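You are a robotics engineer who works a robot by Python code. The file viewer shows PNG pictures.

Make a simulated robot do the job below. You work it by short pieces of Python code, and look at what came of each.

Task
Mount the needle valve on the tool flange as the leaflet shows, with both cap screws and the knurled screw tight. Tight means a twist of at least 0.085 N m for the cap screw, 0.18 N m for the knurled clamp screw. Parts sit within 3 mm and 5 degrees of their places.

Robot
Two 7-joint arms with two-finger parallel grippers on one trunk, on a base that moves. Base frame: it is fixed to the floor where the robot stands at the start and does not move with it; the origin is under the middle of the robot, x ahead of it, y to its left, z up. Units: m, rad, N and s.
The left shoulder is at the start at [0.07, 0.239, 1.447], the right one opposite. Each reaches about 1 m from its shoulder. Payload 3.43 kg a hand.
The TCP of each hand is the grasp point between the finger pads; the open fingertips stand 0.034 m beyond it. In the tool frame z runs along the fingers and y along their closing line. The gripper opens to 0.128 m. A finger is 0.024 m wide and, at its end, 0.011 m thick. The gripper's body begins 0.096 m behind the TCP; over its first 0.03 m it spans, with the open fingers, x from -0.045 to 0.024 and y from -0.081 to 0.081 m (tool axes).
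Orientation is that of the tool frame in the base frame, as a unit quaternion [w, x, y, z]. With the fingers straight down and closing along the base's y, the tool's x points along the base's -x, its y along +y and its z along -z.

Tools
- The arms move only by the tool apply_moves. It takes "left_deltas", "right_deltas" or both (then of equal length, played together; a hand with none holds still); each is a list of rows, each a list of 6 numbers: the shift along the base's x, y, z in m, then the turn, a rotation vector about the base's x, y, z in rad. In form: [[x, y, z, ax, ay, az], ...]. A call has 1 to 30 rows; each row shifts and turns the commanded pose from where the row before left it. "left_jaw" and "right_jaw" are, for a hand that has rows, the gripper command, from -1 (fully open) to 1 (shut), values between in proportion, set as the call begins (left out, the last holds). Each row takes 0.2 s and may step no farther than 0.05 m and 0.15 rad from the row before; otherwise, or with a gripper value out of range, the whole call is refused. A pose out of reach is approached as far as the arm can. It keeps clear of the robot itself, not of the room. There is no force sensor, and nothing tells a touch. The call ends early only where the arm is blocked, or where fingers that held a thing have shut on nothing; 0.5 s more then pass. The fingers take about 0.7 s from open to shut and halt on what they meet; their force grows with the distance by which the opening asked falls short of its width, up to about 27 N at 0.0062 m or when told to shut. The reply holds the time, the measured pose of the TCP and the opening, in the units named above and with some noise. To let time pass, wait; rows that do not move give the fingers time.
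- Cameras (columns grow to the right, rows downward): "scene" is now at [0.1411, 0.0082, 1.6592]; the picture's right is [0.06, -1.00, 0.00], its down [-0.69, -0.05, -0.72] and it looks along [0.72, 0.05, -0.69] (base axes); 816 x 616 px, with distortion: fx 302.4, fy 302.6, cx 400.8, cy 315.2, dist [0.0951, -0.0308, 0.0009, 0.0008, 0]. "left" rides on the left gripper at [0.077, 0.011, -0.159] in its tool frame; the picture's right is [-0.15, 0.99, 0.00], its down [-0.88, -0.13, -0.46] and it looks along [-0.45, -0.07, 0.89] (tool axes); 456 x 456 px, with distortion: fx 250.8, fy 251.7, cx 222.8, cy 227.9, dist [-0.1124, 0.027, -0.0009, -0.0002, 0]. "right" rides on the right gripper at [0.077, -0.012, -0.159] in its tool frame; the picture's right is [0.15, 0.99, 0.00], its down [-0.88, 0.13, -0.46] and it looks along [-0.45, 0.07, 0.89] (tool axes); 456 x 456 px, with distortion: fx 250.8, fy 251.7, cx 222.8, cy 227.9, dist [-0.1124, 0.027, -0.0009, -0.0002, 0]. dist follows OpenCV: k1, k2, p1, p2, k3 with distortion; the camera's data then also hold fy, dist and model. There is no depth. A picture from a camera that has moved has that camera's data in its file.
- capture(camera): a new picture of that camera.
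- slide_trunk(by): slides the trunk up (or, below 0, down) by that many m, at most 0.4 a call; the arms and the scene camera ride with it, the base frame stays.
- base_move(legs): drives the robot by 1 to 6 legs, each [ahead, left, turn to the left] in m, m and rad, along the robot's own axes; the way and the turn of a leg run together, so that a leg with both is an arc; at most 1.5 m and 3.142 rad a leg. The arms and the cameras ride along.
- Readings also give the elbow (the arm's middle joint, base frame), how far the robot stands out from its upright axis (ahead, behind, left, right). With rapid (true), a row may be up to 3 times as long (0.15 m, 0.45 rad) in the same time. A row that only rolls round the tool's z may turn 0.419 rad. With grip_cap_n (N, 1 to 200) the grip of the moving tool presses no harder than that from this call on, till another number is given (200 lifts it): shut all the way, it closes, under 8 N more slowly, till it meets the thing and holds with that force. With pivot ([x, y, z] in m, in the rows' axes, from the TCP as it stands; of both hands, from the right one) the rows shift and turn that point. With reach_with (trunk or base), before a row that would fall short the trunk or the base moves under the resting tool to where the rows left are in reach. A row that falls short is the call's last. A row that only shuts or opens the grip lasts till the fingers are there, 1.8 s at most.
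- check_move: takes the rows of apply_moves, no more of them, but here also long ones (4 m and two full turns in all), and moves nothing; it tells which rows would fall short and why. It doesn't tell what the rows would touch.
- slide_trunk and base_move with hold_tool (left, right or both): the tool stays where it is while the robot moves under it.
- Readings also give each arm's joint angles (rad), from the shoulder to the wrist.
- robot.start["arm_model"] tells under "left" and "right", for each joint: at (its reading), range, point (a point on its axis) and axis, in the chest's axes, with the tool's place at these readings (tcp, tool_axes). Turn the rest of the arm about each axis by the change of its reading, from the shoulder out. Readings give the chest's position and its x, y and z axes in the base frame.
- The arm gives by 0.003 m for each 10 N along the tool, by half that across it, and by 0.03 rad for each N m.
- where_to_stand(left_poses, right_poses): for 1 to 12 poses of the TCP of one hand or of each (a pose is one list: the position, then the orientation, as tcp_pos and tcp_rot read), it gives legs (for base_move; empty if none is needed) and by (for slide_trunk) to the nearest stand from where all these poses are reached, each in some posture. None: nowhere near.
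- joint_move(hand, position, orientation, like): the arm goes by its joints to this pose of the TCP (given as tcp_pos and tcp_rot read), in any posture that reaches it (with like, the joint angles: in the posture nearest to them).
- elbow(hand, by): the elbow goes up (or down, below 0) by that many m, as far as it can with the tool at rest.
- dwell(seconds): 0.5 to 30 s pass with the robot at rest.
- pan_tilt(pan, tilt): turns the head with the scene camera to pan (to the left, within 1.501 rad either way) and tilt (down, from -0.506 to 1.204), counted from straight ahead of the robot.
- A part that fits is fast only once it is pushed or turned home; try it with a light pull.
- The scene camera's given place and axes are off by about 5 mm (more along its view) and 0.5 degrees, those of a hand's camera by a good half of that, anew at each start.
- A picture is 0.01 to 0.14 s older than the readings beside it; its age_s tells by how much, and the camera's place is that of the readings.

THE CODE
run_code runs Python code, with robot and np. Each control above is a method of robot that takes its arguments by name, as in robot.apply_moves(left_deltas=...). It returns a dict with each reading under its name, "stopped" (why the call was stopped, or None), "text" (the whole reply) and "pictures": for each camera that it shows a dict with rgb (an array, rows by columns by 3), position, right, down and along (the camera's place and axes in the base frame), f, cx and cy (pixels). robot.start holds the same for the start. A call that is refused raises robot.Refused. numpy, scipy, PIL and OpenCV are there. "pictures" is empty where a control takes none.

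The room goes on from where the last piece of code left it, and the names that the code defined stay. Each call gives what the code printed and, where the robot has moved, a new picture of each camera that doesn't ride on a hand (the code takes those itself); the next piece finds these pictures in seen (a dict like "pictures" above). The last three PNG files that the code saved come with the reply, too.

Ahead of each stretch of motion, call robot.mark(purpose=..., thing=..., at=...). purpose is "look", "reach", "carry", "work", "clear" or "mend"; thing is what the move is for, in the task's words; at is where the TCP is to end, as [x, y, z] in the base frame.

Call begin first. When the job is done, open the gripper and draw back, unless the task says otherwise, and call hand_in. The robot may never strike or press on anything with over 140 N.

Request:
begin()

```text
The code runs in /workdir/runs/start0.
clock: 0.0
left_tcp_pos: [0.5418, 0.4367, 1.1705]
left_tcp_rot: [0.0, -0.001, 1.0, -0.001]
left_gripper_width: 0.128
left_joint angles: [1.251, 1.173, -1.257, 1.885, -1.682, 1.623, -2.452]
left_elbow: [0.2564, 0.6235, 1.3923]
right_tcp_pos: [0.5168, -0.082, 1.2488]
right_tcp_rot: [0.0, 0.0, 1.0, -0.001]
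right_gripper_width: 0.1282
right_joint angles: [2.386, 0.112, -2.562, 2.019, 2.327, -0.658, 1.079]
right_elbow: [0.3836, -0.2696, 1.739]
trunk travel left (down, up): [-0.927, 0.013]
robot x, y, heading: [-0.0032, -0.0017, 0.001]
stands out: [0.598, 0.299, 0.704, 0.343]
chest position: [0.0063, 0.0018, 1.4466]
chest axes: [[1.0, 0.0, -0.0037], [0.0, 1.0, -0.0016], [0.0037, 0.0016, 1.0]]
head pan, tilt: [0.065, 0.757]
at 0 s; pictures: scene
```

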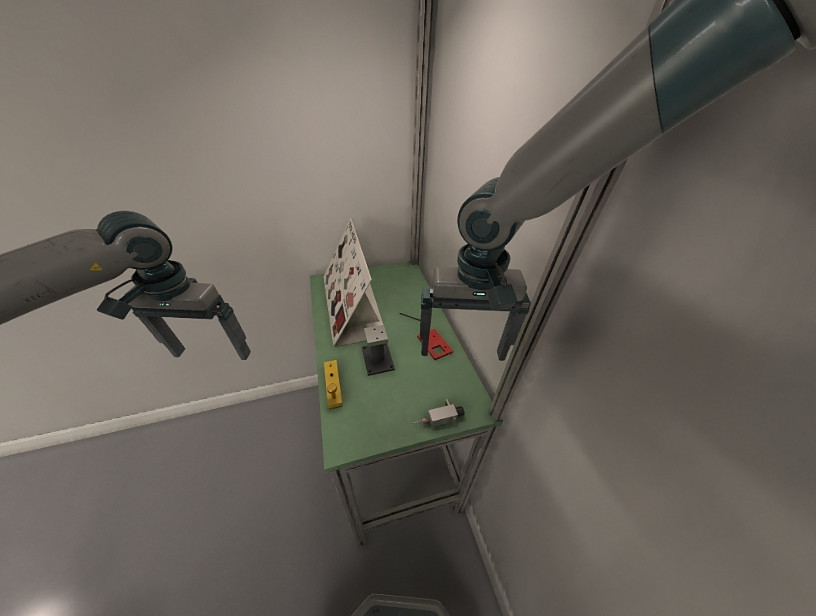

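```python
import cv2, json
from PIL import Image
s=robot.start
print(s.keys())
for k,v in s.items():
    if k not in('pictures',): print(k,':',v)
for k,p in s['pictures'].items():
    print(k,{a:b for a,b in p.items() if a!='rgb'})
def save(p,name,crop=None,z=1):
    im=Image.fromarray(p['rgb'] if isinstance(p,dict) else p)
    if crop: im=im.crop(crop)
    if z!=1: im=im.resize((int(im.width*z),int(im.height*z)),Image.BICUBIC)
    im.save(name)
P0=s['pictures']['scene']
save(P0,'a.png',(290,200,520,490),4)
r=robot.capture(camera='right'); R0=r['pictures']['right']; save(R0,'r.png',z=2)
r=robot.capture(camera='left'); L0=r['pictures']['left']; save(L0,'l.png',z=2)
print({a:b for a,b in R0.items() if a!='rgb'})
print(dir(robot))
```

```text
dict_keys(['stopped', 'text', 'clock', 'left_tcp_pos', 'left_tcp_rot', 'left_gripper_width', 'left_joint angles', 'left_elbow', 'right_tcp_pos', 'right_tcp_rot', 'right_gripper_width', 'right_joint angles', 'right_elbow', 'trunk travel left (down, up)', 'robot x, y, heading', 'stands out', 'chest position', 'chest axes', 'head pan, tilt', 'pictures', 'arm_model'])
stopped : None
text : clock: 0.0
left_tcp_pos: [0.5418, 0.4367, 1.1705]
left_tcp_rot: [0.0, -0.001, 1.0, -0.001]
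left_gripper_width: 0.128
left_joint angles: [1.251, 1.173, -1.257, 1.885, -1.682, 1.623, -2.452]
left_elbow: [0.2564, 0.6235, 1.3923]
right_tcp_pos: [0.5168, -0.082, 1.2488]
right_tcp_rot: [0.0, 0.0, 1.0, -0.001]
right_gripper_width: 0.1282
right_joint angles: [2.386, 0.112, -2.562, 2.019, 2.327, -0.658, 1.079]
right_elbow: [0.3836, -0.2696, 1.739]
trunk travel left (down, up): [-0.927, 0.013]
robot x, y, heading: [-0.0032, -0.0017, 0.001]
stands out: [0.598, 0.299, 0.704, 0.343]
chest position: [0.0063, 0.0018, 1.4466]
chest axes: [[1.0, 0.0, -0.0037], [0.0, 1.0, -0.0016], [0.0037, 0.0016, 1.0]]
head pan, tilt: [0.065, 0.757]
clock : 0.0
left_tcp_pos : [0.5418, 0.4367, 1.1705]
left_tcp_rot : [0.0, -0.001, 1.0, -0.001]
left_gripper_width : 0.128
left_joint angles : [1.251, 1.173, -1.257, 1.885, -1.682, 1.623, -2.452]
left_elbow : [0.2564, 0.6235, 1.3923]
right_tcp_pos : [0.5168, -0.082, 1.2488]
right_tcp_rot : [0.0, 0.0, 1.0, -0.001]
right_gripper_width : 0.1282
right_joint angles : [2.386, 0.112, -2.562, 2.019, 2.327, -0.658, 1.079]
right_elbow : [0.3836, -0.2696, 1.739]
trunk travel left (down, up) : [-0.927, 0.013]
robot x, y, heading : [-0.0032, -0.0017, 0.001]
stands out : [0.598, 0.299, 0.704, 0.343]
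chest position : [0.0063, 0.0018, 1.4466]
chest axes : [[1.0, 0.0, -0.0037], [0.0, 1.0, -0.0016], [0.0037, 0.0016, 1.0]]
head pan, tilt : [0.065, 0.757]
arm_model : {'left': {'at': [1.25105, 1.17338, -1.25646, 1.88443, -1.68337, 1.62351, -2.45254], 'range': [[-1.15192, 2.96706], [-0.40143, 2.56563], [-2.56563, 2.56563], [0.03491, 2.51327], [-2.86234, 2.86234], [-2.00713, 2.00713], [-3.00197, 3.00197]], 'point': [[0.0646, 0.1609, 0.0009], [0.0646, 0.2371, 0.001], [0.1119, 0.3556, -0.0143], [0.2525, 0.6202, -0.0492], [0.3563, 0.5767, -0.0466], [0.5327, 0.4314, -0.0337], [0.5331, 0.4316, -0.0887]], 'axis': [[0.0, -1.0, -0.0016], [0.3108, -0.0016, 0.9505], [-0.3678, -0.9223, 0.1188], [-0.0247, -0.118, -0.9927], [-0.7707, 0.6347, -0.0563], [0.6354, 0.7721, 0.0056], [-0.0063, -0.002, 1.0]], 'slides': [False, False, False, False, False, False, False], 'tcp': [0.5342, 0.4319, -0.2697], 'tool_axes': [[-1.0, -0.0004, -0.0063], [-0.0004, 1.0, 0.002], [0.0063, 0.002, -1.0]]}, 'right': {'at': [2.38517, 0.11257, -2.56179, 2.019, 2.32687, -0.65781, 1.07879], 'range': [[-1.15192, 2.96706], [-0.40143, 2.56563], [-2.56563, 2.56563], [0.03491, 2.51327], [-2.86234, 2.86234], [-2.00713, 2.00713], [-3.00197, 3.00197]], 'point': [[0.0646, -0.1657, 0.0003], [0.0646, -0.2418, 0.0002], [0.1519, -0.2564, 0.0934], [0.377, -0.2726, 0.2936], [0.4378, -0.21, 0.2226], [0.505, -0.0863, 0.0421], [0.5054, -0.0862, -0.0129]], 'axis': [[0.0, -1.0, -0.0016], [0.7298, 0.0011, -0.6837], [0.6793, -0.1135, 0.725], [-0.3356, 0.8305, 0.4445], [0.2937, 0.5406, -0.7883], [0.8814, -0.4723, 0.0044], [0.0062, 0.0023, -1.0]], 'slides': [False, False, False, False, False, False, False], 'tcp': [0.5065, -0.0858, -0.1938], 'tool_axes': [[-1.0, 0.0, -0.0062], [0.0, 1.0, 0.0023], [0.0062, 0.0023, -1.0]]}}
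scene {'position': array([0.1411, 0.0082, 1.6592]), 'right': array([ 0.0641, -0.9979,  0.0014]), 'down': array([-0.6888, -0.0453, -0.7236]), 'along': array([ 0.7222,  0.0454, -0.6902]), 'f': 302.4, 'cx': 400.8, 'cy': 315.2, 'fy': 302.6, 'dist': array([ 0.0951, -0.0308,  0.0009,  0.0008,  0.    ]), 'model': 'radial', 'age_s': 0.1}
right {'position': array([ 0.4386, -0.0919,  1.4081]), 'right': array([-1.474e-01,  9.890e-01, -5.000e-04]), 'down': array([0.8808, 0.1315, 0.4549]), 'along': array([ 0.45  ,  0.0667, -0.8905]), 'f': 250.8, 'cx': 222.8, 'cy': 227.9, 'fy': 251.7, 'dist': array([-0.1124,  0.027 , -0.0009, -0.0002,  0.    ]), 'model': 'radial', 'age_s': 0.125}
left {'position': array([0.4649, 0.4482, 1.3302]), 'right': array([ 0.1467,  0.9892, -0.0023]), 'down': array([ 0.8811, -0.1297,  0.4549]), 'along': array([ 0.4496, -0.0688, -0.8906]), 'f': 250.8, 'cx': 222.8, 'cy': 227.9, 'fy': 251.7, 'dist': array([-0.1124,  0.027 , -0.0009, -0.0002,  0.    ]), 'model': 'radial', 'age_s': 0.122}
{'position': array([ 0.4386, -0.0919,  1.4081]), 'right': array([-1.474e-01,  9.890e-01, -5.000e-04]), 'down': array([0.8808, 0.1315, 0.4549]), 'along': array([ 0.45  ,  0.0667, -0.8905]), 'f': 250.8, 'cx': 222.8, 'cy': 227.9, 'fy': 251.7, 'dist': array([-0.1124,  0.027 , -0.0009, -0.0002,  0.    ]), 'model': 'radial', 'age_s': 0.125}
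['Refused', '__class__', '__delattr__', '__dict__', '__dir__', '__doc__', '__eq__', '__firstlineno__', '__format__', '__ge__', '__getattr__', '__getattribute__', '__getstate__', '__gt__', '__hash__', '__init__', '__init_subclass__', '__le__', '__lt__', '__module__', '__ne__', '__new__', '__reduce__', '__reduce_ex__', '__repr__', '__setattr__', '__sizeof__', '__static_attributes__', '__str__', '__subclasshook__', '__weakref__', '_answer', '_n', 'start']
at 0 s; pictures: a.png, r.png, l.png
```

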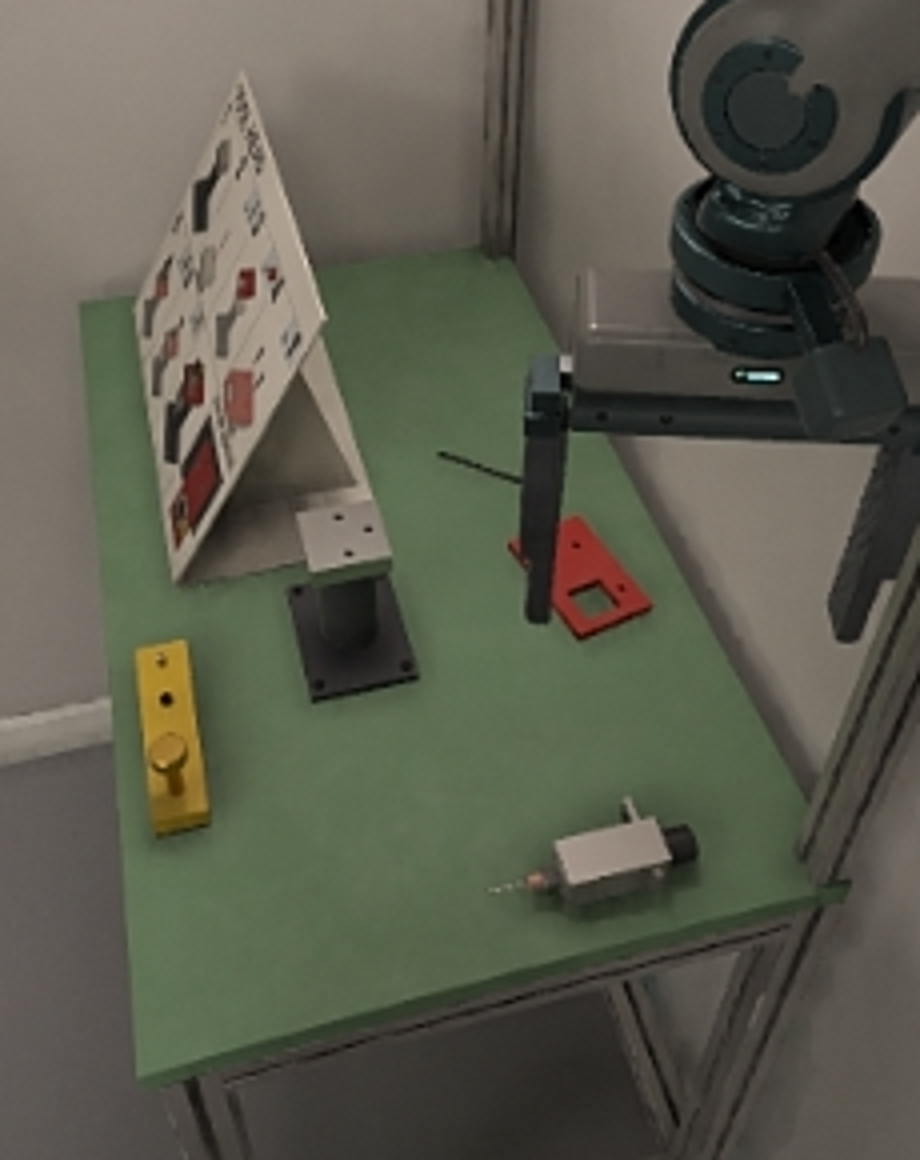

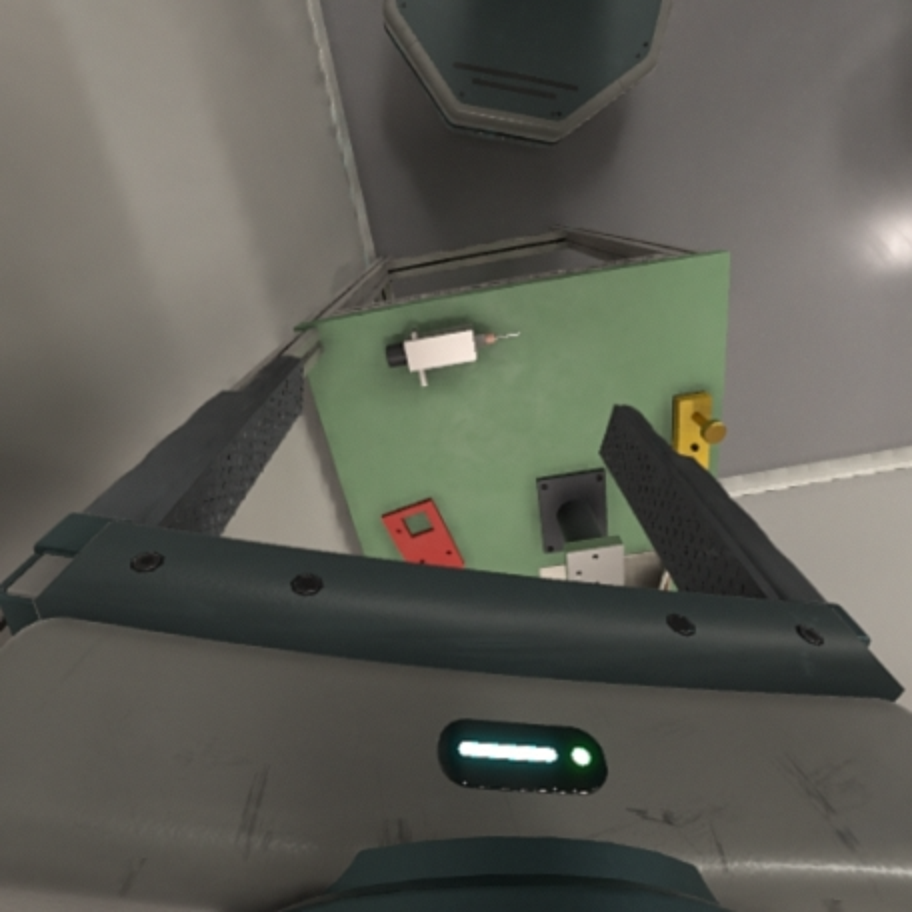

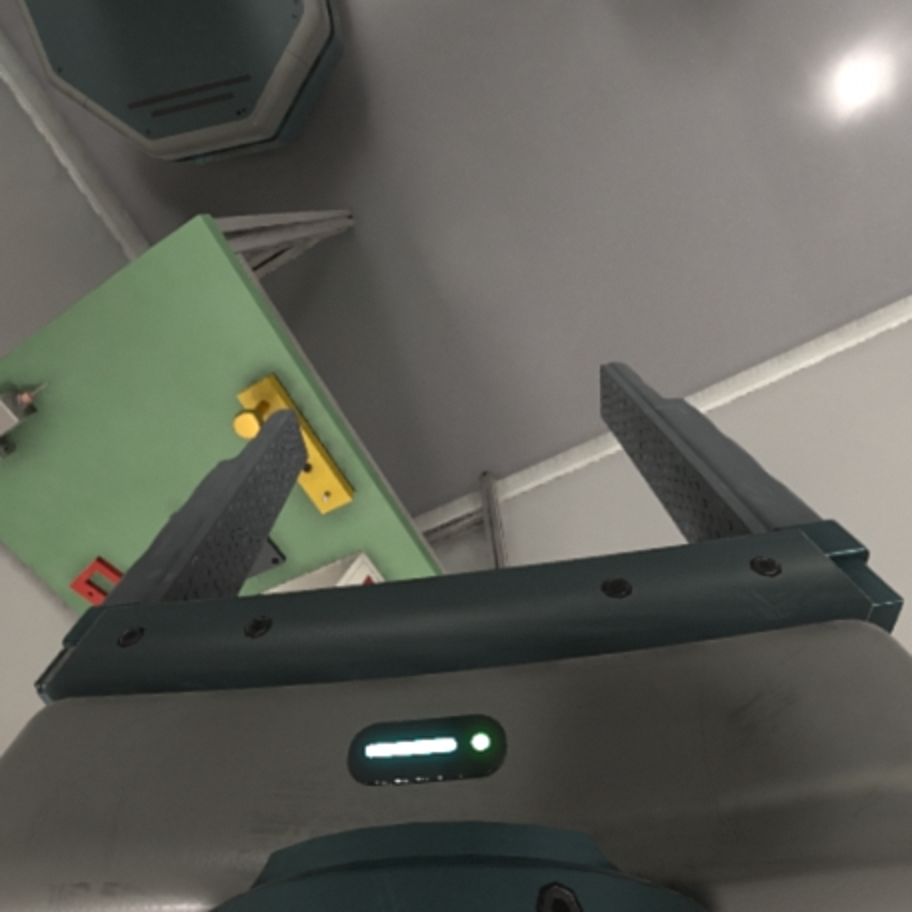

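```python
from scipy.spatial.transform import Rotation as Rot
from scipy.optimize import least_squares
np.set_printoptions(precision=4,suppress=True,linewidth=150)
def K(p): return np.array([[p['f'],0,p['cx']],[0,p['fy'],p['cy']],[0,0,1.]])
def RC(p):
    M=np.array([p['right'],p['down'],p['along']]).T
    u,_,vt=np.linalg.svd(M); return u@vt
def ray(p,uv):
    n=cv2.undistortPointsIter(np.array([[uv]],float),K(p),np.array(p['dist'],float),None,None,(3,50,1e-9))[0,0]
    d=RC(p)@np.array([n[0],n[1],1]); return np.array(p['position']),d/np.linalg.norm(d)
def onz(p,uv,z):
    o,d=ray(p,uv); return o+d*(z-o[2])/d[2]
def proj(p,X):
    X=np.atleast_2d(np.array(X,float)); Xc=(X-np.array(p['position']))@RC(p)
    return cv2.projectPoints(Xc,np.zeros(3),np.zeros(3),K(p),np.array(p['dist'],float))[0][:,0].squeeze()
def tri(*obs):
    A=np.zeros((3,3));b=np.zeros(3)
    for p,uv in obs:
        o,d=ray(p,uv);M=np.eye(3)-np.outer(d,d);A+=M;b+=M@o
    X=np.linalg.solve(A,b)
    return X,[np.round(proj(p,X)-np.array(uv),1).tolist() for p,uv in obs]
sc=lambda x,y:(290+x/4-.375,200+y/4-.375)
h=lambda x,y:(x/2-.25,y/2-.25)
print('corner',tri((P0,sc(140,1078)),(R0,h(729,253)),(L0,h(203,214))))
print('knurl top',tri((P0,sc(168,748)),(R0,h(714,432)),(L0,h(246,425))))
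print('tray corner',tri((P0,sc(187,640)),(L0,h(321,513))))
print('flange hole',tri((P0,sc(348,553)),(R0,h(595,556))))
print('plate corner',tri((P0,sc(652,601)),(R0,h(383,515))))
print('needle tip',tri((P0,sc(489,890)),(R0,h(519,334))))
```

```text
corner (array([0.4316, 0.2226, 0.8325]), [[-0.9, -1.2], [-1.4, -0.5], [-0.3, -0.9]])
knurl top (array([0.6166, 0.2368, 0.9112]), [[-0.5, 0.0], [-0.6, 0.4], [-0.4, -0.4]])
tray corner (array([0.7545, 0.2605, 0.8565]), [[0.0, -0.1], [0.0, -0.1]])
flange hole (array([0.7551, 0.1206, 0.9731]), [[-0.1, -0.2], [-0.1, -0.3]])
plate corner (array([ 0.7832, -0.1185,  0.9023]), [[-0.2, -0.2], [-0.3, -0.3]])
needle tip (array([0.5541, 0.0046, 0.8578]), [[-0.7, -0.6], [-0.8, -0.7]])
at 0 s; pictures: none, as the robot has not moved
```

```python
for n,uv in dict(c_near_left=sc(140,1078),c_near_right=sc(848,882),c_far_left=sc(79,303),c_far_right=sc(505,245),leafl_near=sc(178,583),leaf_far=sc(137,340),base1=sc(313,703),base2=sc(418,679),plate=sc(652,605),plate2=sc(582,640),key=sc(440,455),valve=sc(610,880)).items():
    print(n,onz(P0,uv,0.835))
print(onz(R0,h(383,515),0.845),onz(R0,h(430,499),0.845),onz(P0,sc(652,601),0.845),onz(P0,sc(581,634),0.845))
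print('floor')
for uv in [(0,457),(318,386),(468,512),(505,614),(363,543),(459,510)]: print(uv,onz(P0,uv,0))
```

```text
c_near_left [0.4282 0.2189 0.835 ]
c_near_right [ 0.5898 -0.2524  0.835 ]
c_far_left [1.2371 0.4926 0.835 ]
c_far_right [1.3888 0.014  0.835 ]
leafl_near [0.8329 0.2892 0.835 ]
leaf_far [1.1751 0.4114 0.835 ]
base1 [0.7136 0.1512 0.835 ]
base2 [0.7425 0.0679 0.835 ]
plate [ 0.8349 -0.1302  0.835 ]
plate2 [ 0.7922 -0.0685  0.835 ]
key [1.0136 0.0678 0.835 ]
valve [ 0.5779 -0.0838  0.835 ]
[ 0.8231 -0.1207  0.845 ] [ 0.7886 -0.0615  0.845 ] [ 0.831  -0.1288  0.845 ] [ 0.7906 -0.0668  0.845 ]
floor
(0, 457) [0.7051 2.0861 0.    ]
(318, 386) [1.1963 0.5984 0.    ]
(468, 512) [ 0.5827 -0.2769  0.    ]
(505, 614) [ 0.2691 -0.3805  0.    ]
(363, 543) [0.4391 0.1899 0.    ]
(459, 510) [ 0.5872 -0.2361  0.    ]
at 0 s; pictures: none, as the robot has not moved
```

```python
th=np.radians(18.6); C=np.array([0.43,0.221,0]); e1=np.array([np.cos(th),np.sin(th),0]); e2=np.array([np.sin(th),-np.cos(th),0]); ez=np.array([0,0,1.])
def B(X): X=np.array(X)-C; return np.array([X@e1,X@e2,X[2]])
def W(a,b,z): return C+a*e1+b*e2+z*ez
def onplane(p,uv,X0,n):
    o,d=ray(p,uv); return o+d*((X0-o)@n)/(d@n)
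a=onz(P0,sc(178,583),.835); b=onz(P0,sc(137,335),.835)
ta=onplane(P0,sc(325,320),a,e1); tb=onplane(P0,sc(242,70),b,e1)
print(B(a),B(b),B(ta),B(tb))
def unwarp(p,O,U,V,w,hh):
    g=np.stack(np.meshgrid(np.linspace(0,1,w),np.linspace(0,1,hh)),-1).reshape(-1,2)
    X=O+g[:,:1]*U+g[:,1:]*V
    uv=proj(p,X).reshape(hh,w,2).astype(np.float32)
    return cv2.remap(p['rgb'],uv[...,0],uv[...,1],cv2.INTER_CUBIC)
save(unwarp(P0,tb,ta-tb,a-ta,900,650),'a.png')
```

```text
[0.4036 0.0639 0.835 ] [0.7759 0.0579 0.835 ] [0.4036 0.2141 1.0971] [0.7759 0.2075 1.1231]
at 0 s; pictures: a.png
```

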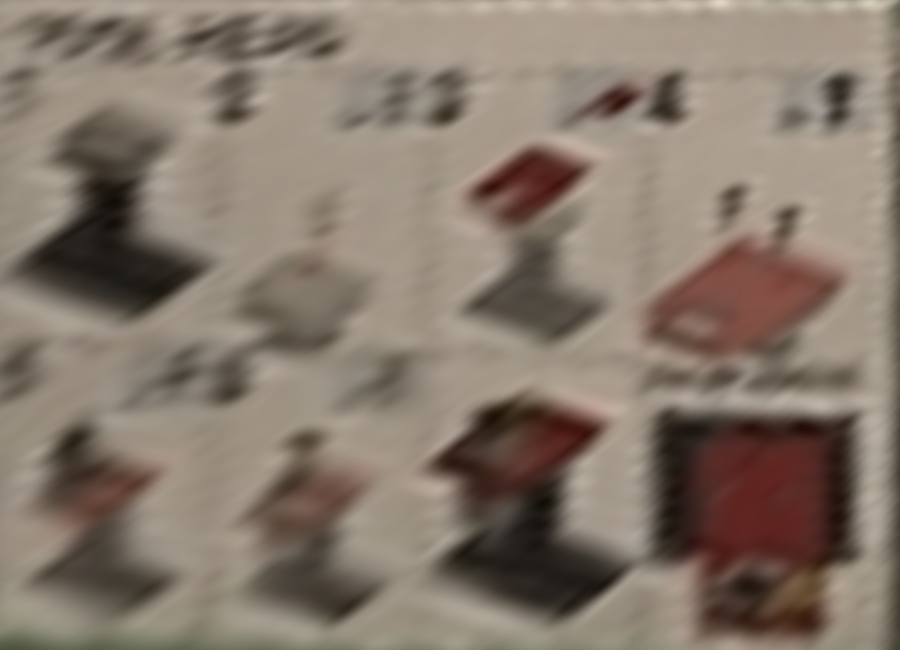

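```python
robot.mark(purpose="look",thing="way to the front of the bench",at=[0.5168,-0.082,1.2488])
r=robot.pan_tilt(pan=0.75,tilt=0.757); print(r['text'])
```

```text
clock: 1.5
left_tcp_pos: [0.5418, 0.4368, 1.1707]
left_tcp_rot: [0.0, -0.001, 1.0, -0.001]
left_gripper_width: 0.128
left_joint angles: [1.251, 1.173, -1.257, 1.883, -1.682, 1.625, -2.454]
left_elbow: [0.2564, 0.6235, 1.3923]
right_tcp_pos: [0.5173, -0.0819, 1.249]
right_tcp_rot: [0.0, 0.0, 1.0, -0.001]
right_gripper_width: 0.1282
right_joint angles: [2.384, 0.113, -2.56, 2.016, 2.328, -0.661, 1.077]
right_elbow: [0.381, -0.2726, 1.7395]
trunk travel left (down, up): [-0.927, 0.013]
robot x, y, heading: [-0.0032, -0.0017, 0.001]
stands out: [0.598, 0.299, 0.704, 0.343]
chest position: [0.0063, 0.0018, 1.4466]
chest axes: [[1.0, 0.0, -0.0037], [0.0, 1.0, -0.0016], [0.0037, 0.0016, 1.0]]
head pan, tilt: [0.752, 0.757]
at 1 s; pictures: scene
```

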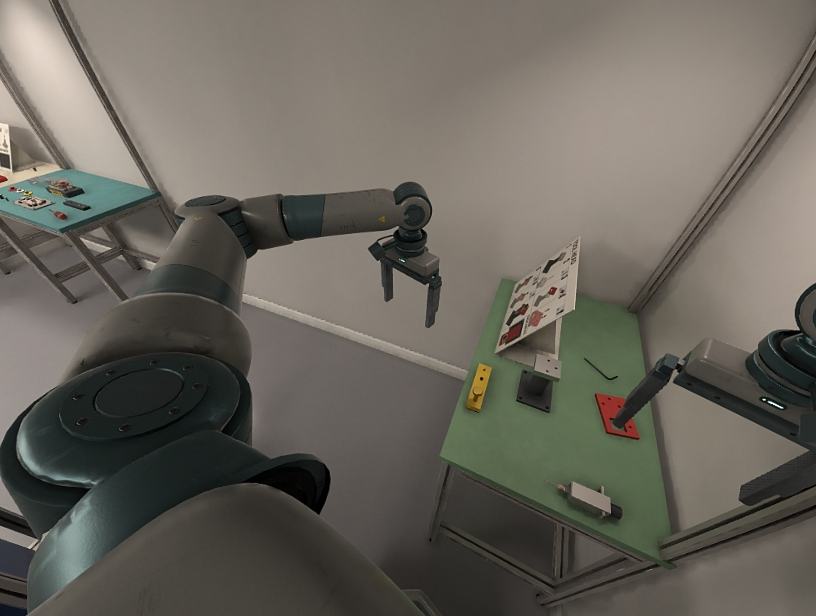

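```python
P1=seen['scene']
for uv in [(0,510),(35,535),(0,575),(25,590),(0,612),(76,302),(122,298)]:
    print(uv,[B(onz(P1,uv,z)) for z in (0,0.4,0.8)])
save(P1,'a.png',(0,440,160,616),5)
save(P1,'b.png',(440,320,680,540),4)
```

```text
(0, 510) [array([-0.6922, -1.808 , -0.    ]), array([-0.6088, -1.3595,  0.4   ]), array([-0.5255, -0.911 ,  0.8   ])]
(35, 535) [array([-0.6777, -1.548 ,  0.    ]), array([-0.5978, -1.1622,  0.4   ]), array([-0.518 , -0.7764,  0.8   ])]
(0, 575) [array([-0.8283, -1.5248,  0.    ]), array([-0.7122, -1.1446,  0.4   ]), array([-0.596 , -0.7644,  0.8   ])]
(25, 590) [array([-0.8067, -1.3746, -0.    ]), array([-0.6958, -1.0306,  0.4   ]), array([-0.5848, -0.6866,  0.8   ])]
(0, 612) [array([-0.9006, -1.3924,  0.    ]), array([-0.767 , -1.0441,  0.4   ]), array([-0.6334, -0.6958,  0.8   ])]
(76, 302) [array([ 0.3229, -3.0531,  0.    ]), array([ 0.1615, -2.3044,  0.4   ]), array([ 0.0001, -1.5558,  0.8   ])]
(122, 298) [array([ 0.4956, -2.7915,  0.    ]), array([ 0.2926, -2.1059,  0.4   ]), array([ 0.0896, -1.4203,  0.8   ])]
at 1 s; pictures: a.png, b.png
```

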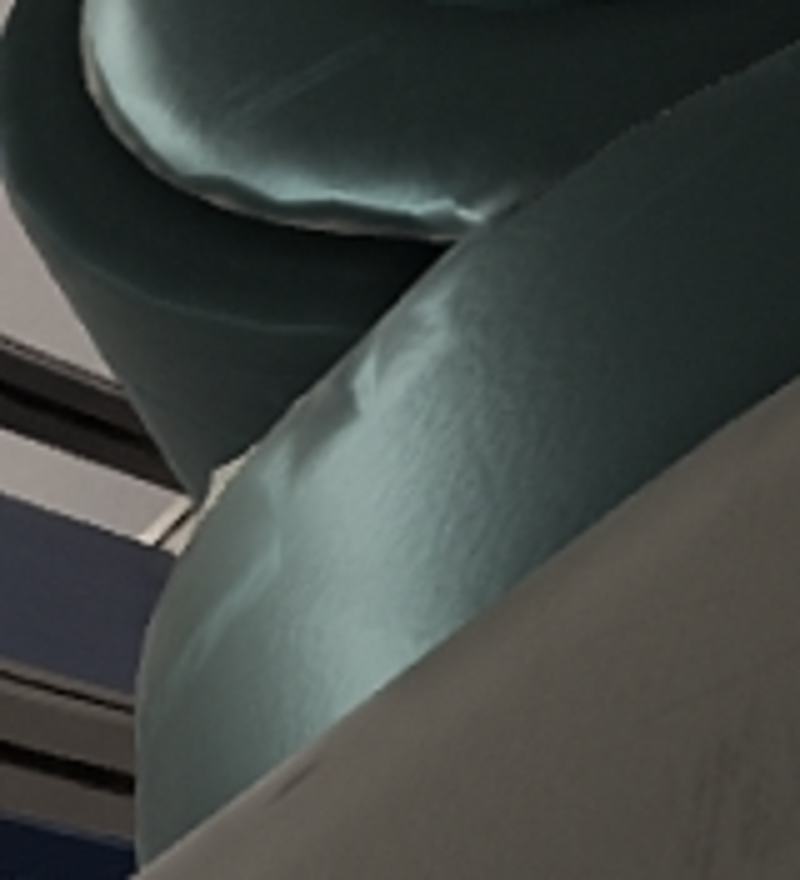

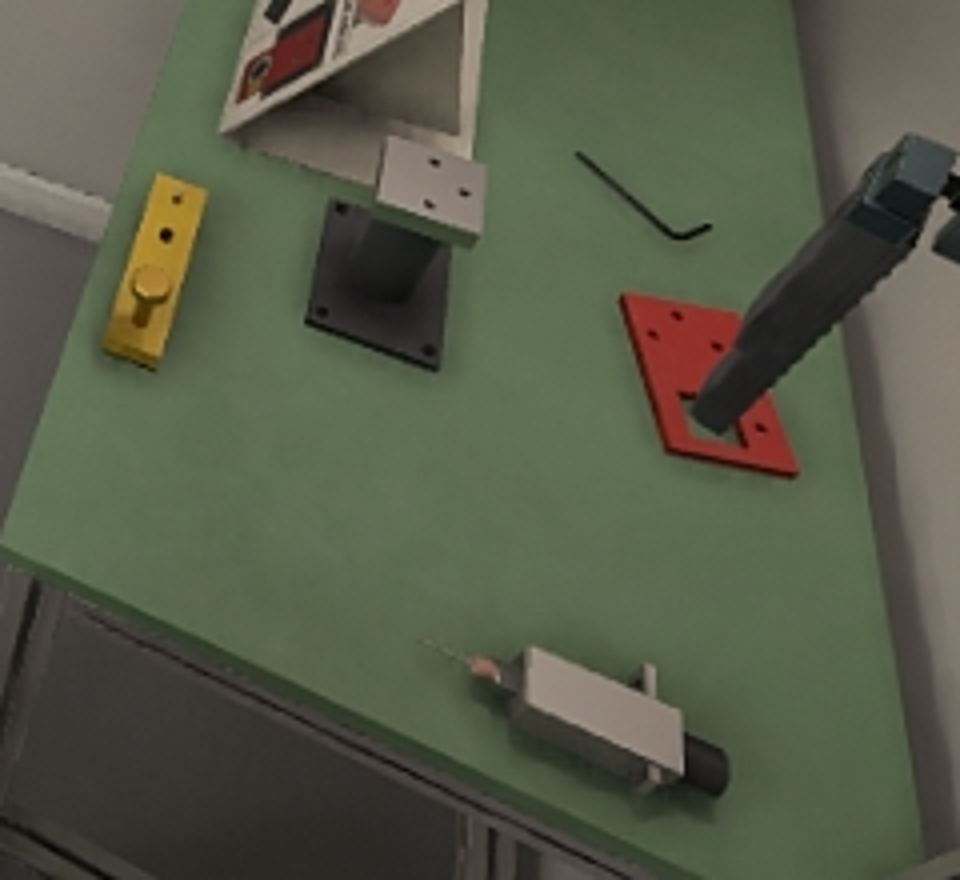

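```python
r=robot.pan_tilt(pan=1.5,tilt=0.55); print(r['head pan, tilt'])
```

```text
[1.497, 0.55]
at 3 s; pictures: scene
```

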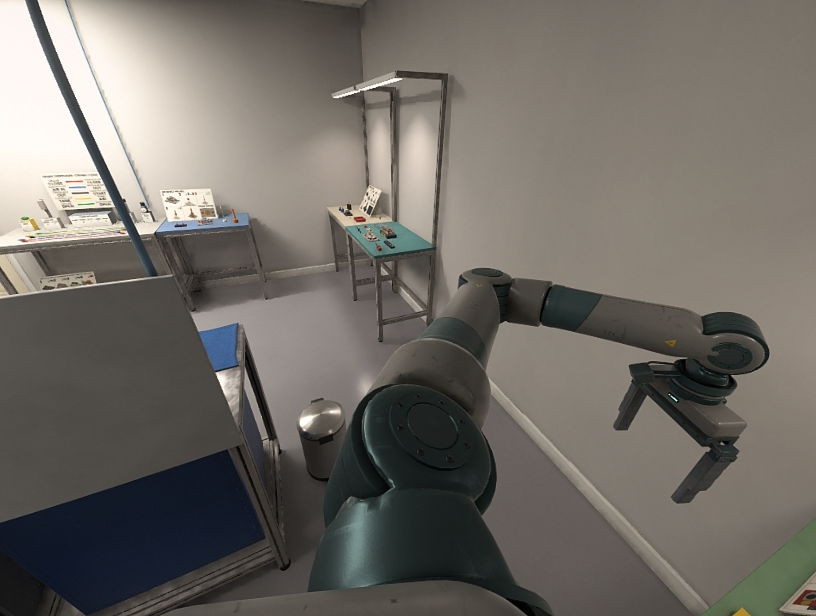

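```python
P2=seen['scene']
for uv in [(284,568),(278,452),(322,480),(310,470),(381,341),(700,612),(520,420)]:
    print(uv,B(onz(P2,uv,0)))
f=onz(P2,(284,568),0)
for uv in [(172,276),(243,444),(0,297)]:
    print(uv,B(onplane(P2,uv,f,e2)))
```

```text
(284, 568) [-0.6293 -0.7662  0.    ]
(278, 452) [-0.6231 -1.3615  0.    ]
(322, 480) [-0.4116 -1.0844  0.    ]
(310, 470) [-0.4642 -1.1692  0.    ]
(381, 341) [ 0.3183 -2.1685  0.    ]
(700, 612) [ 0.885  0.012 -0.   ]
(520, 420) [ 0.879  -0.9775  0.    ]
(172, 276) [-0.6031 -0.7662  1.3958]
(243, 444) [-0.6047 -0.7662  0.8237]
(0, 297) [-0.8636 -0.7662  1.3989]
at 3 s; pictures: none, as the robot has not moved
```

```python
def leg(cur,tgt):
    d=np.array(tgt[:2])-np.array(cur[:2]); c,s_=np.cos(cur[2]),np.sin(cur[2]); d=np.array([c*d[0]+s_*d[1],-s_*d[0]+c*d[1]]); t=tgt[2]-cur[2]
    if abs(t)<1e-4: return [float(d[0]),float(d[1]),0.]
    V=np.array([[np.sin(t),-(1-np.cos(t))],[1-np.cos(t),np.sin(t)]])/t
    v=np.linalg.solve(V,d); return [float(v[0]),float(v[1]),float(t)]
def along_leg(cur,l,f):
    t=l[2]*f; V=np.array([[np.sin(t),-(1-np.cos(t))],[1-np.cos(t),np.sin(t)]])/t
    d=V@(np.array(l[:2])*f); c,s_=np.cos(cur[2]),np.sin(cur[2])
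    return np.array([cur[0]+c*d[0]-s_*d[1],cur[1]+s_*d[0]+c*d[1],cur[2]+t])
cur=r['robot x, y, heading']; HD=th-np.pi/2
tg=list(W(0.10,-0.60,0)[:2])+[HD]
l=leg(cur,tg); print(l)
for f in np.linspace(.1,1,10):
    q=along_leg(cur,l,f); Rz=Rot.from_euler('z',q[2])
    print(round(f,1),B([q[0],q[1],0])[:2],[B(np.array([q[0],q[1],0])+Rz.apply(v))[:2] for v in ([.256,.6235,0],[.54,.437,0],[.38,-.27,0])])
robot.mark(purpose="look",thing="leaflet",at=list(W(0.54,-0.06,1.17)))
r=robot.base_move(legs=[[x*0.35 for x in l]]); print(r['stopped'],r['robot x, y, heading'],along_leg(cur,l,.35))
if r['stopped'] is None and np.linalg.norm(np.array(r['robot x, y, heading'])-along_leg(cur,l,.35))<0.035:
    r=robot.base_move(legs=[leg(r['robot x, y, heading'],tg)]); print(r['stopped'])
    r=robot.pan_tilt(pan=0.25,tilt=0.9)
print(r['text'])
```

```text
[-0.22064807939672837, 0.9237946154341997, -1.2471650859239511]
0.1 [-0.4673 -0.0209] [array([ 0.0337, -0.4718]), array([ 0.2088, -0.1807]), array([-0.2419,  0.3871])]
0.2 [-0.4414 -0.1123] [array([ 0.1118, -0.4973]), array([ 0.2493, -0.1866]), array([-0.2685,  0.3207])]
0.3 [-0.4043 -0.1996] [array([ 0.1924, -0.5129]), array([ 0.2902, -0.1875]), array([-0.2866,  0.2514])]
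0.4 [-0.3567 -0.2817] [array([ 0.2744, -0.5184]), array([ 0.331 , -0.1833]), array([-0.296 ,  0.1804])]
0.5 [-0.2992 -0.3573] [array([ 0.3564, -0.5136]), array([ 0.3708, -0.1741]), array([-0.2965,  0.1089])]
0.6 [-0.2328 -0.4251] [array([ 0.4372, -0.4986]), array([ 0.4093, -0.16  ]), array([-0.2881,  0.0378])]
0.7 [-0.1585 -0.4841] [array([ 0.5155, -0.4737]), array([ 0.4456, -0.1412]), array([-0.2709, -0.0317])]
0.8 [-0.0774 -0.5334] [array([ 0.59  , -0.4392]), array([ 0.4794, -0.118 ]), array([-0.2452, -0.0985])]
0.9 [ 0.0092 -0.5722] [array([ 0.6597, -0.3958]), array([ 0.51  , -0.0908]), array([-0.2114, -0.1616])]
1.0 [ 0.1 -0.6] [array([ 0.7235, -0.344 ]), array([ 0.537, -0.06 ]), array([-0.17, -0.22])]
None [-0.0065, 0.3302, -0.434] [-0.0089  0.328  -0.4355]
None
clock: 11.9
left_tcp_pos: [0.9166, 0.4471, 1.1709]
left_tcp_rot: [-0.002, 0.583, 0.812, 0.0]
left_gripper_width: 0.128
left_joint angles: [1.251, 1.173, -1.257, 1.883, -1.682, 1.625, -2.454]
left_elbow: [1.0011, 0.7791, 1.3951]
right_tcp_pos: [0.4179, 0.3073, 1.249]
right_tcp_rot: [-0.001, 0.583, 0.813, 0.0]
right_gripper_width: 0.1282
right_joint angles: [2.384, 0.112, -2.562, 2.019, 2.327, -0.66, 1.079]
right_elbow: [0.1976, 0.3731, 1.7394]
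trunk travel left (down, up): [-0.927, 0.013]
robot x, y, heading: [0.3296, 0.8242, -1.249]
stands out: [0.598, 0.299, 0.704, 0.343]
chest position: [0.3333, 0.8187, 1.4471]
chest axes: [[0.3208, -0.9471, -0.0037], [0.9471, 0.3208, -0.0017], [0.0028, -0.003, 1.0]]
head pan, tilt: [0.248, 0.899]
at 12 s; pictures: scene
```

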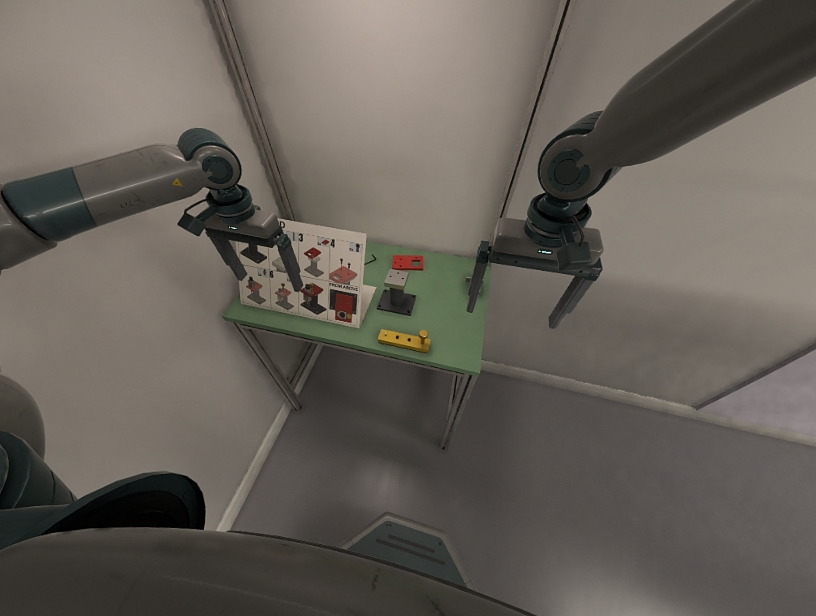

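```python
def cap(c,n=1):
    ps=[robot.capture(camera=c) for _ in range(n)]
    p=dict(ps[-1]['pictures'][c])
    if n>1:
        p['rgb']=np.mean([q['pictures'][c]['rgb'] for q in ps],0).round().astype(np.uint8)
        for k in('position','right','down','along'): p[k]=np.mean([q['pictures'][c][k] for q in ps],0)
    p['rd']={k:v for k,v in ps[-1].items() if k not in('pictures','text')}
    return p
P3=cap('scene',6); L1=cap('left',6)
print(P3['rd'])
save(P3,'a.png',(230,205,500,380),4)
save(L1,'l.png',z=2)
```

```text
{'stopped': None, 'taken': ''}
at 12 s; pictures: a.png, l.png
```

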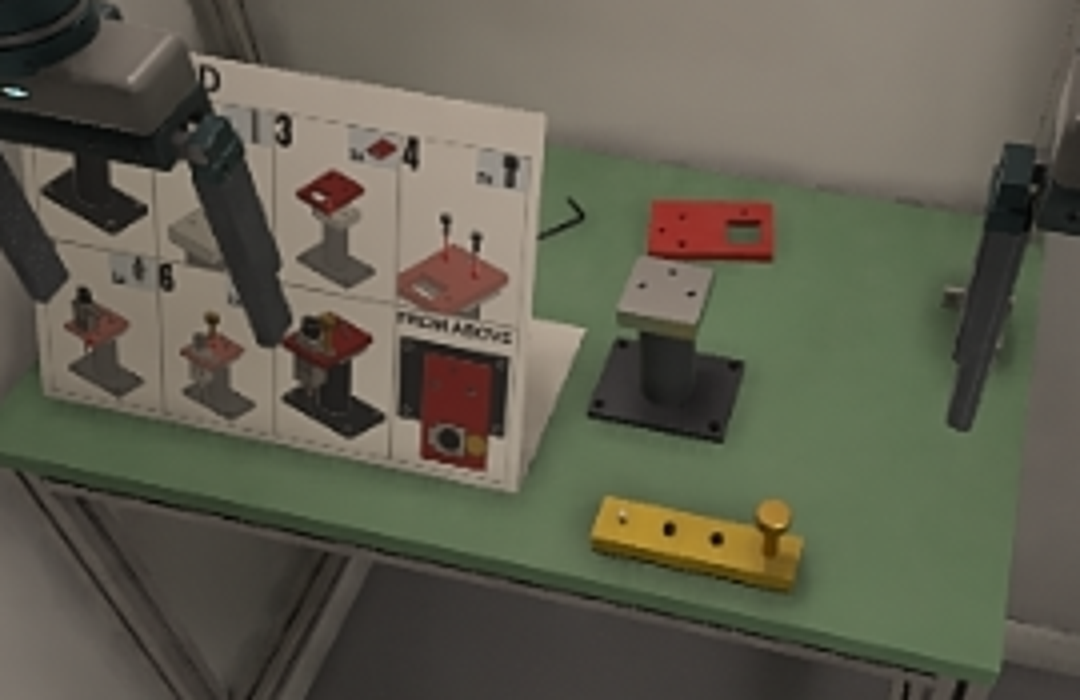

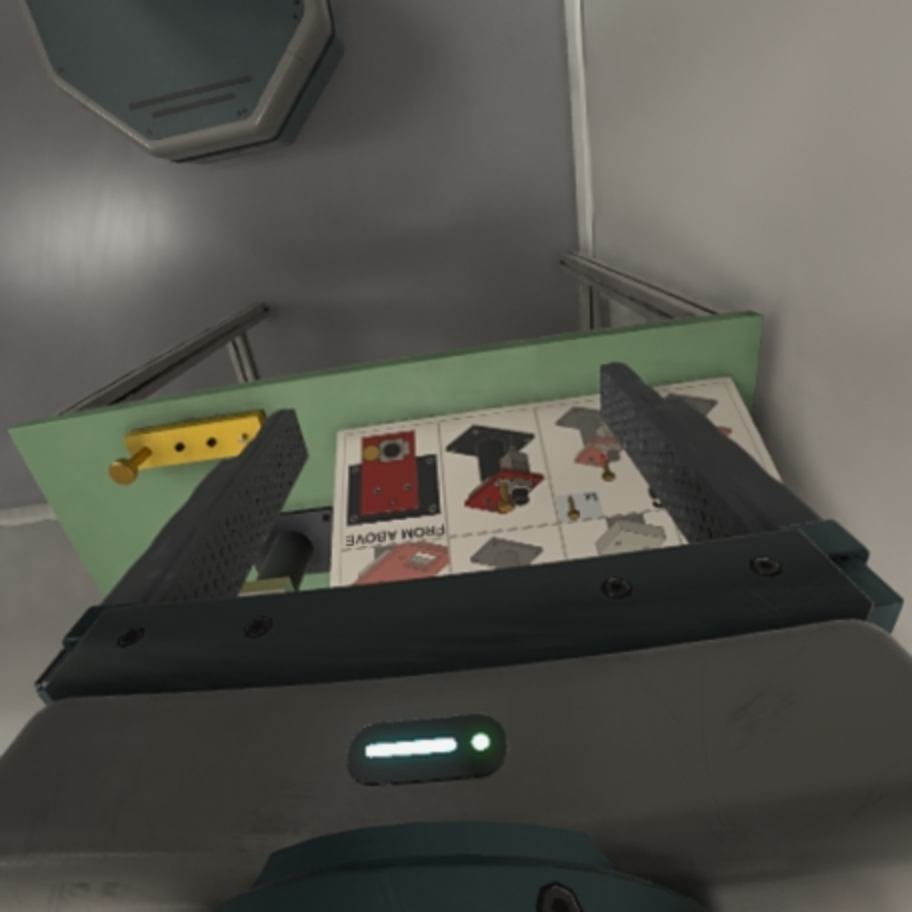

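```python
s3=lambda x,y:(230+x/4-.375,205+y/4-.375)
br,_=tri((P3,s3(518,492)),(L1,h(337,431)),(P0,sc(178,583)));print(B(br),_)
bl,_=tri((P3,s3(42,396)),(L1,h(731,377)));print(B(bl),_)
tr,_=tri((P3,s3(544,114)),(P0,sc(325,320)));print(B(tr),_)
save(unwarp(L1,tr+bl-br,br-bl,br-tr,1300,1000)[400:],'a.png')
save(unwarp(P3,tr+bl-br,br-bl,br-tr,1040,800),'b.png')
```

```text
[0.397  0.0632 0.8404] [[-0.1, -0.5], [0.1, -0.0], [-0.2, 0.4]]
[0.816  0.0567 0.8454] [[0.7, -0.3], [0.8, -0.9]]
[0.3986 0.2136 1.1016] [[0.1, 0.2], [0.0, -0.2]]
at 12 s; pictures: a.png, b.png
```

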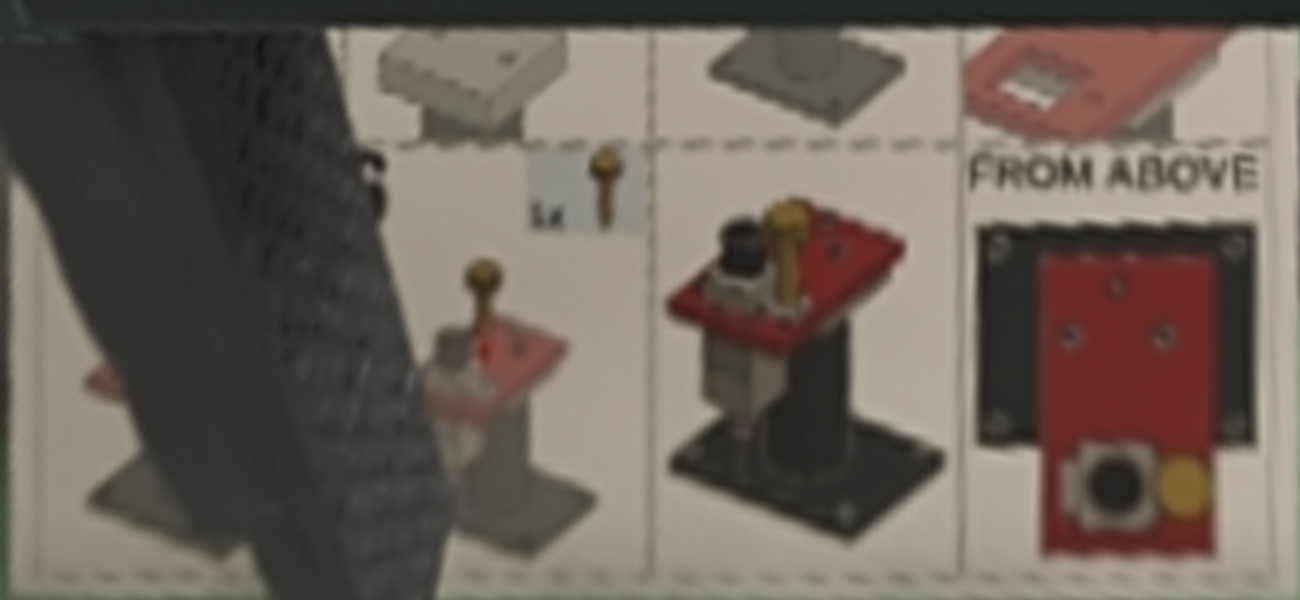

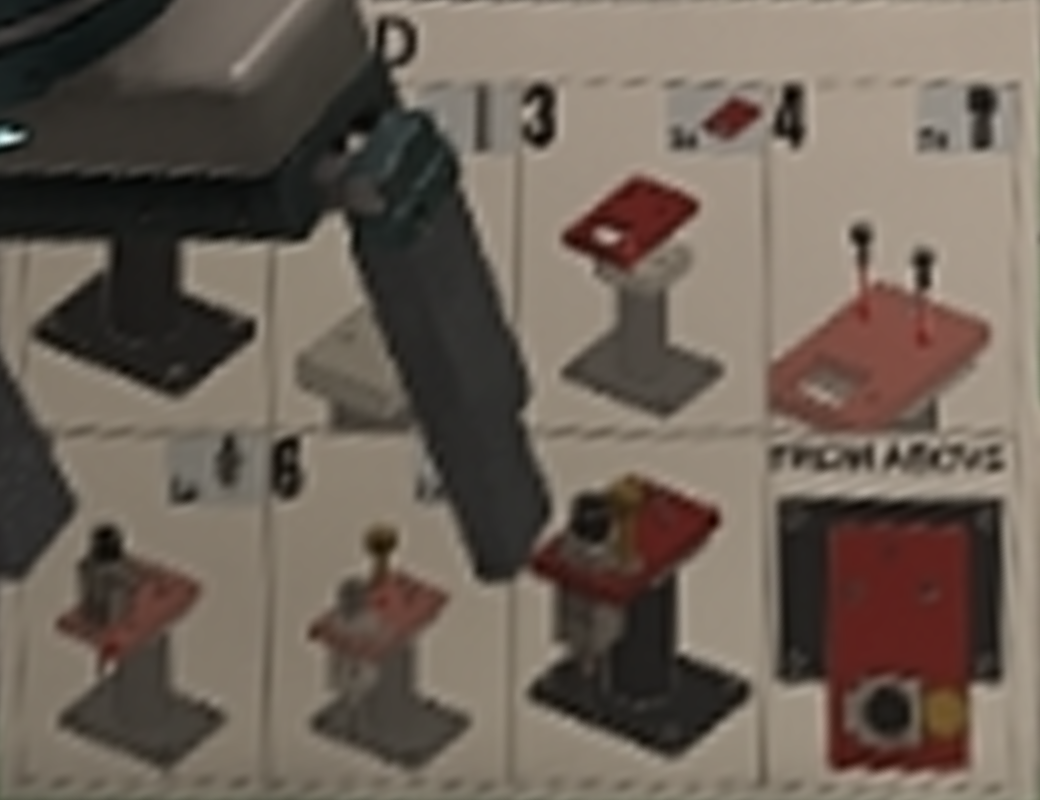

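```python
import time
RF=np.array([e2,e1,ez]).T   # columns: F axes in base
def toF(X): return RF.T@(np.array(X,float)-C)
def toW(X): return RF@np.array(X,float)+C
def picF(p):
    q=dict(p); q['position']=toF(p['position'])
    for k in('right','down','along'): q[k]=RF.T@np.array(p[k])
    return q
def q2R(q): return Rot.from_quat([q[1],q[2],q[3],q[0]]).as_matrix()
def R2q(R): q=Rot.from_matrix(R).as_quat(); return [float(q[3]),float(q[0]),float(q[1]),float(q[2])]
t=time.time()
ps=[robot.capture(camera='right')['pictures']['right'] for _ in range(10)]
print(time.time()-t)
for p in ps[:5]: print(p['position'],p['right'],p['along'],p['age_s'])
im=np.array([p['rgb'] for p in ps],float); print(im.std(0).mean())
Rt=q2R(r['right_tcp_rot']); print(Rt.T@(ps[0]['position']-r['right_tcp_pos']), Rt.T@RC(ps[0]))
print(repr(r['right_tcp_rot']),repr(r['right_tcp_pos']), [float(x) for x in ps[0]['position']])
print(robot.capture(camera='right')['text'])
R1=cap('right',6); save(R1,'r.png',z=2)
```

```text
3.2130308151245117
[0.382  0.3774 1.4073] [ 0.8901  0.4557 -0.0022] [ 0.205  -0.4047 -0.8911] 0.118
[0.382  0.3774 1.4073] [ 0.8901  0.4557 -0.0022] [ 0.205  -0.4047 -0.8911] 0.118
[0.382  0.3774 1.4073] [ 0.8901  0.4557 -0.0022] [ 0.205  -0.4047 -0.8911] 0.118
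[0.382  0.3774 1.4073] [ 0.8901  0.4557 -0.0022] [ 0.205  -0.4047 -0.8911] 0.118
[0.382  0.3774 1.4073] [ 0.8901  0.4557 -0.0022] [ 0.205  -0.4047 -0.8911] 0.118
3.641927263144238
[ 0.0782 -0.0117 -0.1582] [[ 0.1461 -0.8807 -0.4505]
 [ 0.9893  0.1307  0.0654]
 [ 0.0013 -0.4553  0.8904]]
[-0.001, 0.583, 0.813, 0.0] [0.4179, 0.3073, 1.249] [0.382, 0.3774, 1.4073]
taken
at 12 s; pictures: r.png
```

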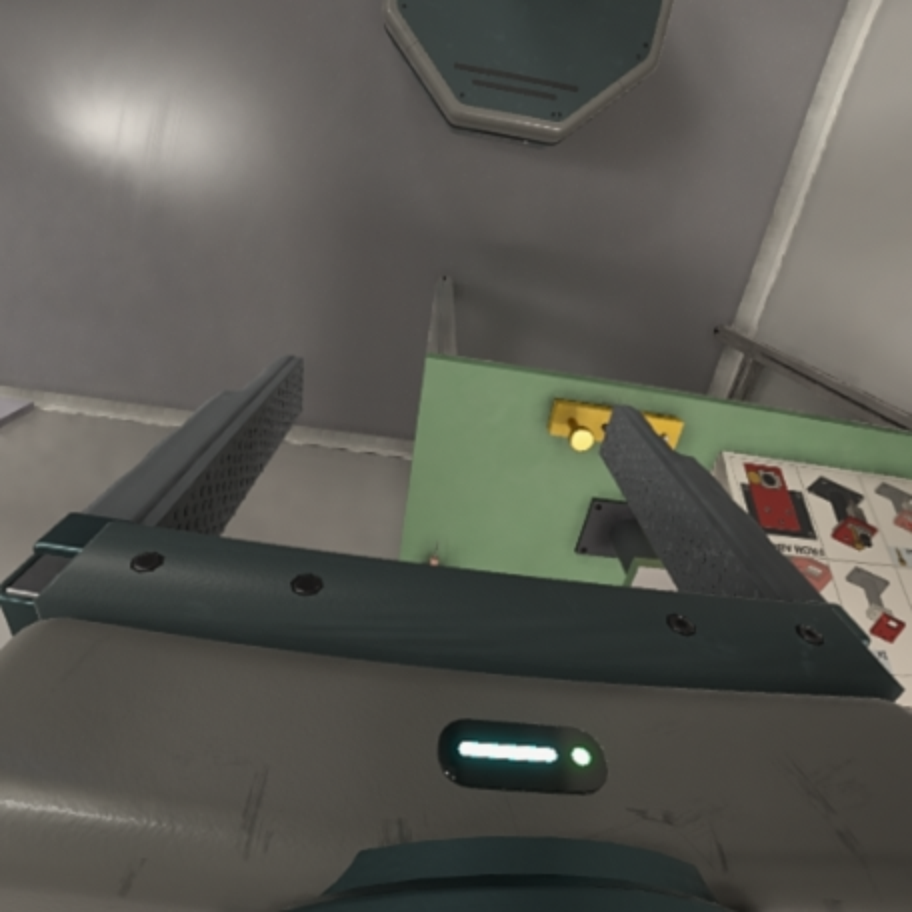

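```python
PAIRS={'left':[],'right':[]}
def logpair(hand,r):
    p=robot.capture(camera=hand)['pictures'][hand]
    Rc=RC(p); PAIRS[hand].append((Rc.T@(np.array(r[hand+'_tcp_pos'])-p['position']),Rc.T@q2R(r[hand+'_tcp_rot'])))
    return p
for hnd,pp in (('right',R0),('left',L0)):
    Rc=RC(pp); PAIRS[hnd].append((Rc.T@(np.array(s[hnd+'_tcp_pos'])-pp['position']),Rc.T@q2R(s[hnd+'_tcp_rot'])))
logpair('left',r);logpair('right',r)
def brief(r):
    print('t',r['clock'],'stopped',r['stopped'],'out',r['stands out'],'base',toF(list(r['robot x, y, heading'][:2])+[0])[:2],round(r['robot x, y, heading'][2]-HD,4),'chest z',r['chest position'][2])
    for hd in('left','right'): print(' ',hd,toF(r[hd+'_tcp_pos']),'w',r[hd+'_gripper_width'],'q',r[hd+'_joint angles'],'elbow',toF(r[hd+'_elbow']))
robot.mark(purpose="reach",thing="dowel pin",at=list(toW([0.04,0.30,0.95])))
d=RF@np.array([0.05,-0.12,0.03])
r=robot.apply_moves(left_deltas=[list(d*w)+[0,0,0] for w in (.15,.35,.35,.15)]); brief(r); print(r['pictures'].keys()); logpair('left',r);logpair('right',r)
r=robot.slide_trunk(by=-0.17,hold_tool='left'); brief(r); logpair('left',r);logpair('right',r)
for hnd in PAIRS: print(np.array([a for a,b in PAIRS[hnd]]))
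```

```text
t 14.0 stopped None out [0.646, 0.299, 0.639, 0.343] base [-0.6037  0.0972] -0.0028 chest z 1.4462
  left [-0.0123  0.4139  1.2017] w 0.128 q [1.33, 0.899, -1.246, 1.838, -1.681, 1.737, -2.236] elbow [-0.2467  0.6516  1.3897]
  right [-0.0858  0.0161  1.249 ] w 0.1282 q [2.386, 0.112, -2.56, 2.019, 2.328, -0.658, 1.08] elbow [-0.22   -0.1711  1.7399]
dict_keys([])
t 17.1 stopped None out [0.649, 0.299, 0.625, 0.344] base [-0.6037  0.0972] -0.0028 chest z 1.2767
  left [-0.012   0.4129  1.2031] w 0.128 q [1.606, 0.843, -1.164, 1.745, -1.468, 1.99, -2.213] elbow [-0.2271  0.6373  1.3021]
  right [-0.0853  0.0162  1.0796] w 0.1282 q [2.384, 0.112, -2.559, 2.018, 2.325, -0.663, 1.082] elbow [-0.2203 -0.1709  1.5679]
[[ 0.0003 -0.0034  0.1776]
 [-0.0001 -0.0022  0.1768]
 [ 0.001  -0.0043  0.1767]
 [ 0.0001 -0.0035  0.1777]]
[[-0.0017 -0.0023  0.1777]
 [ 0.0004 -0.0016  0.1768]
 [ 0.0004 -0.0017  0.1768]
 [ 0.0007 -0.0025  0.1775]]
at 17 s; pictures: scene
```

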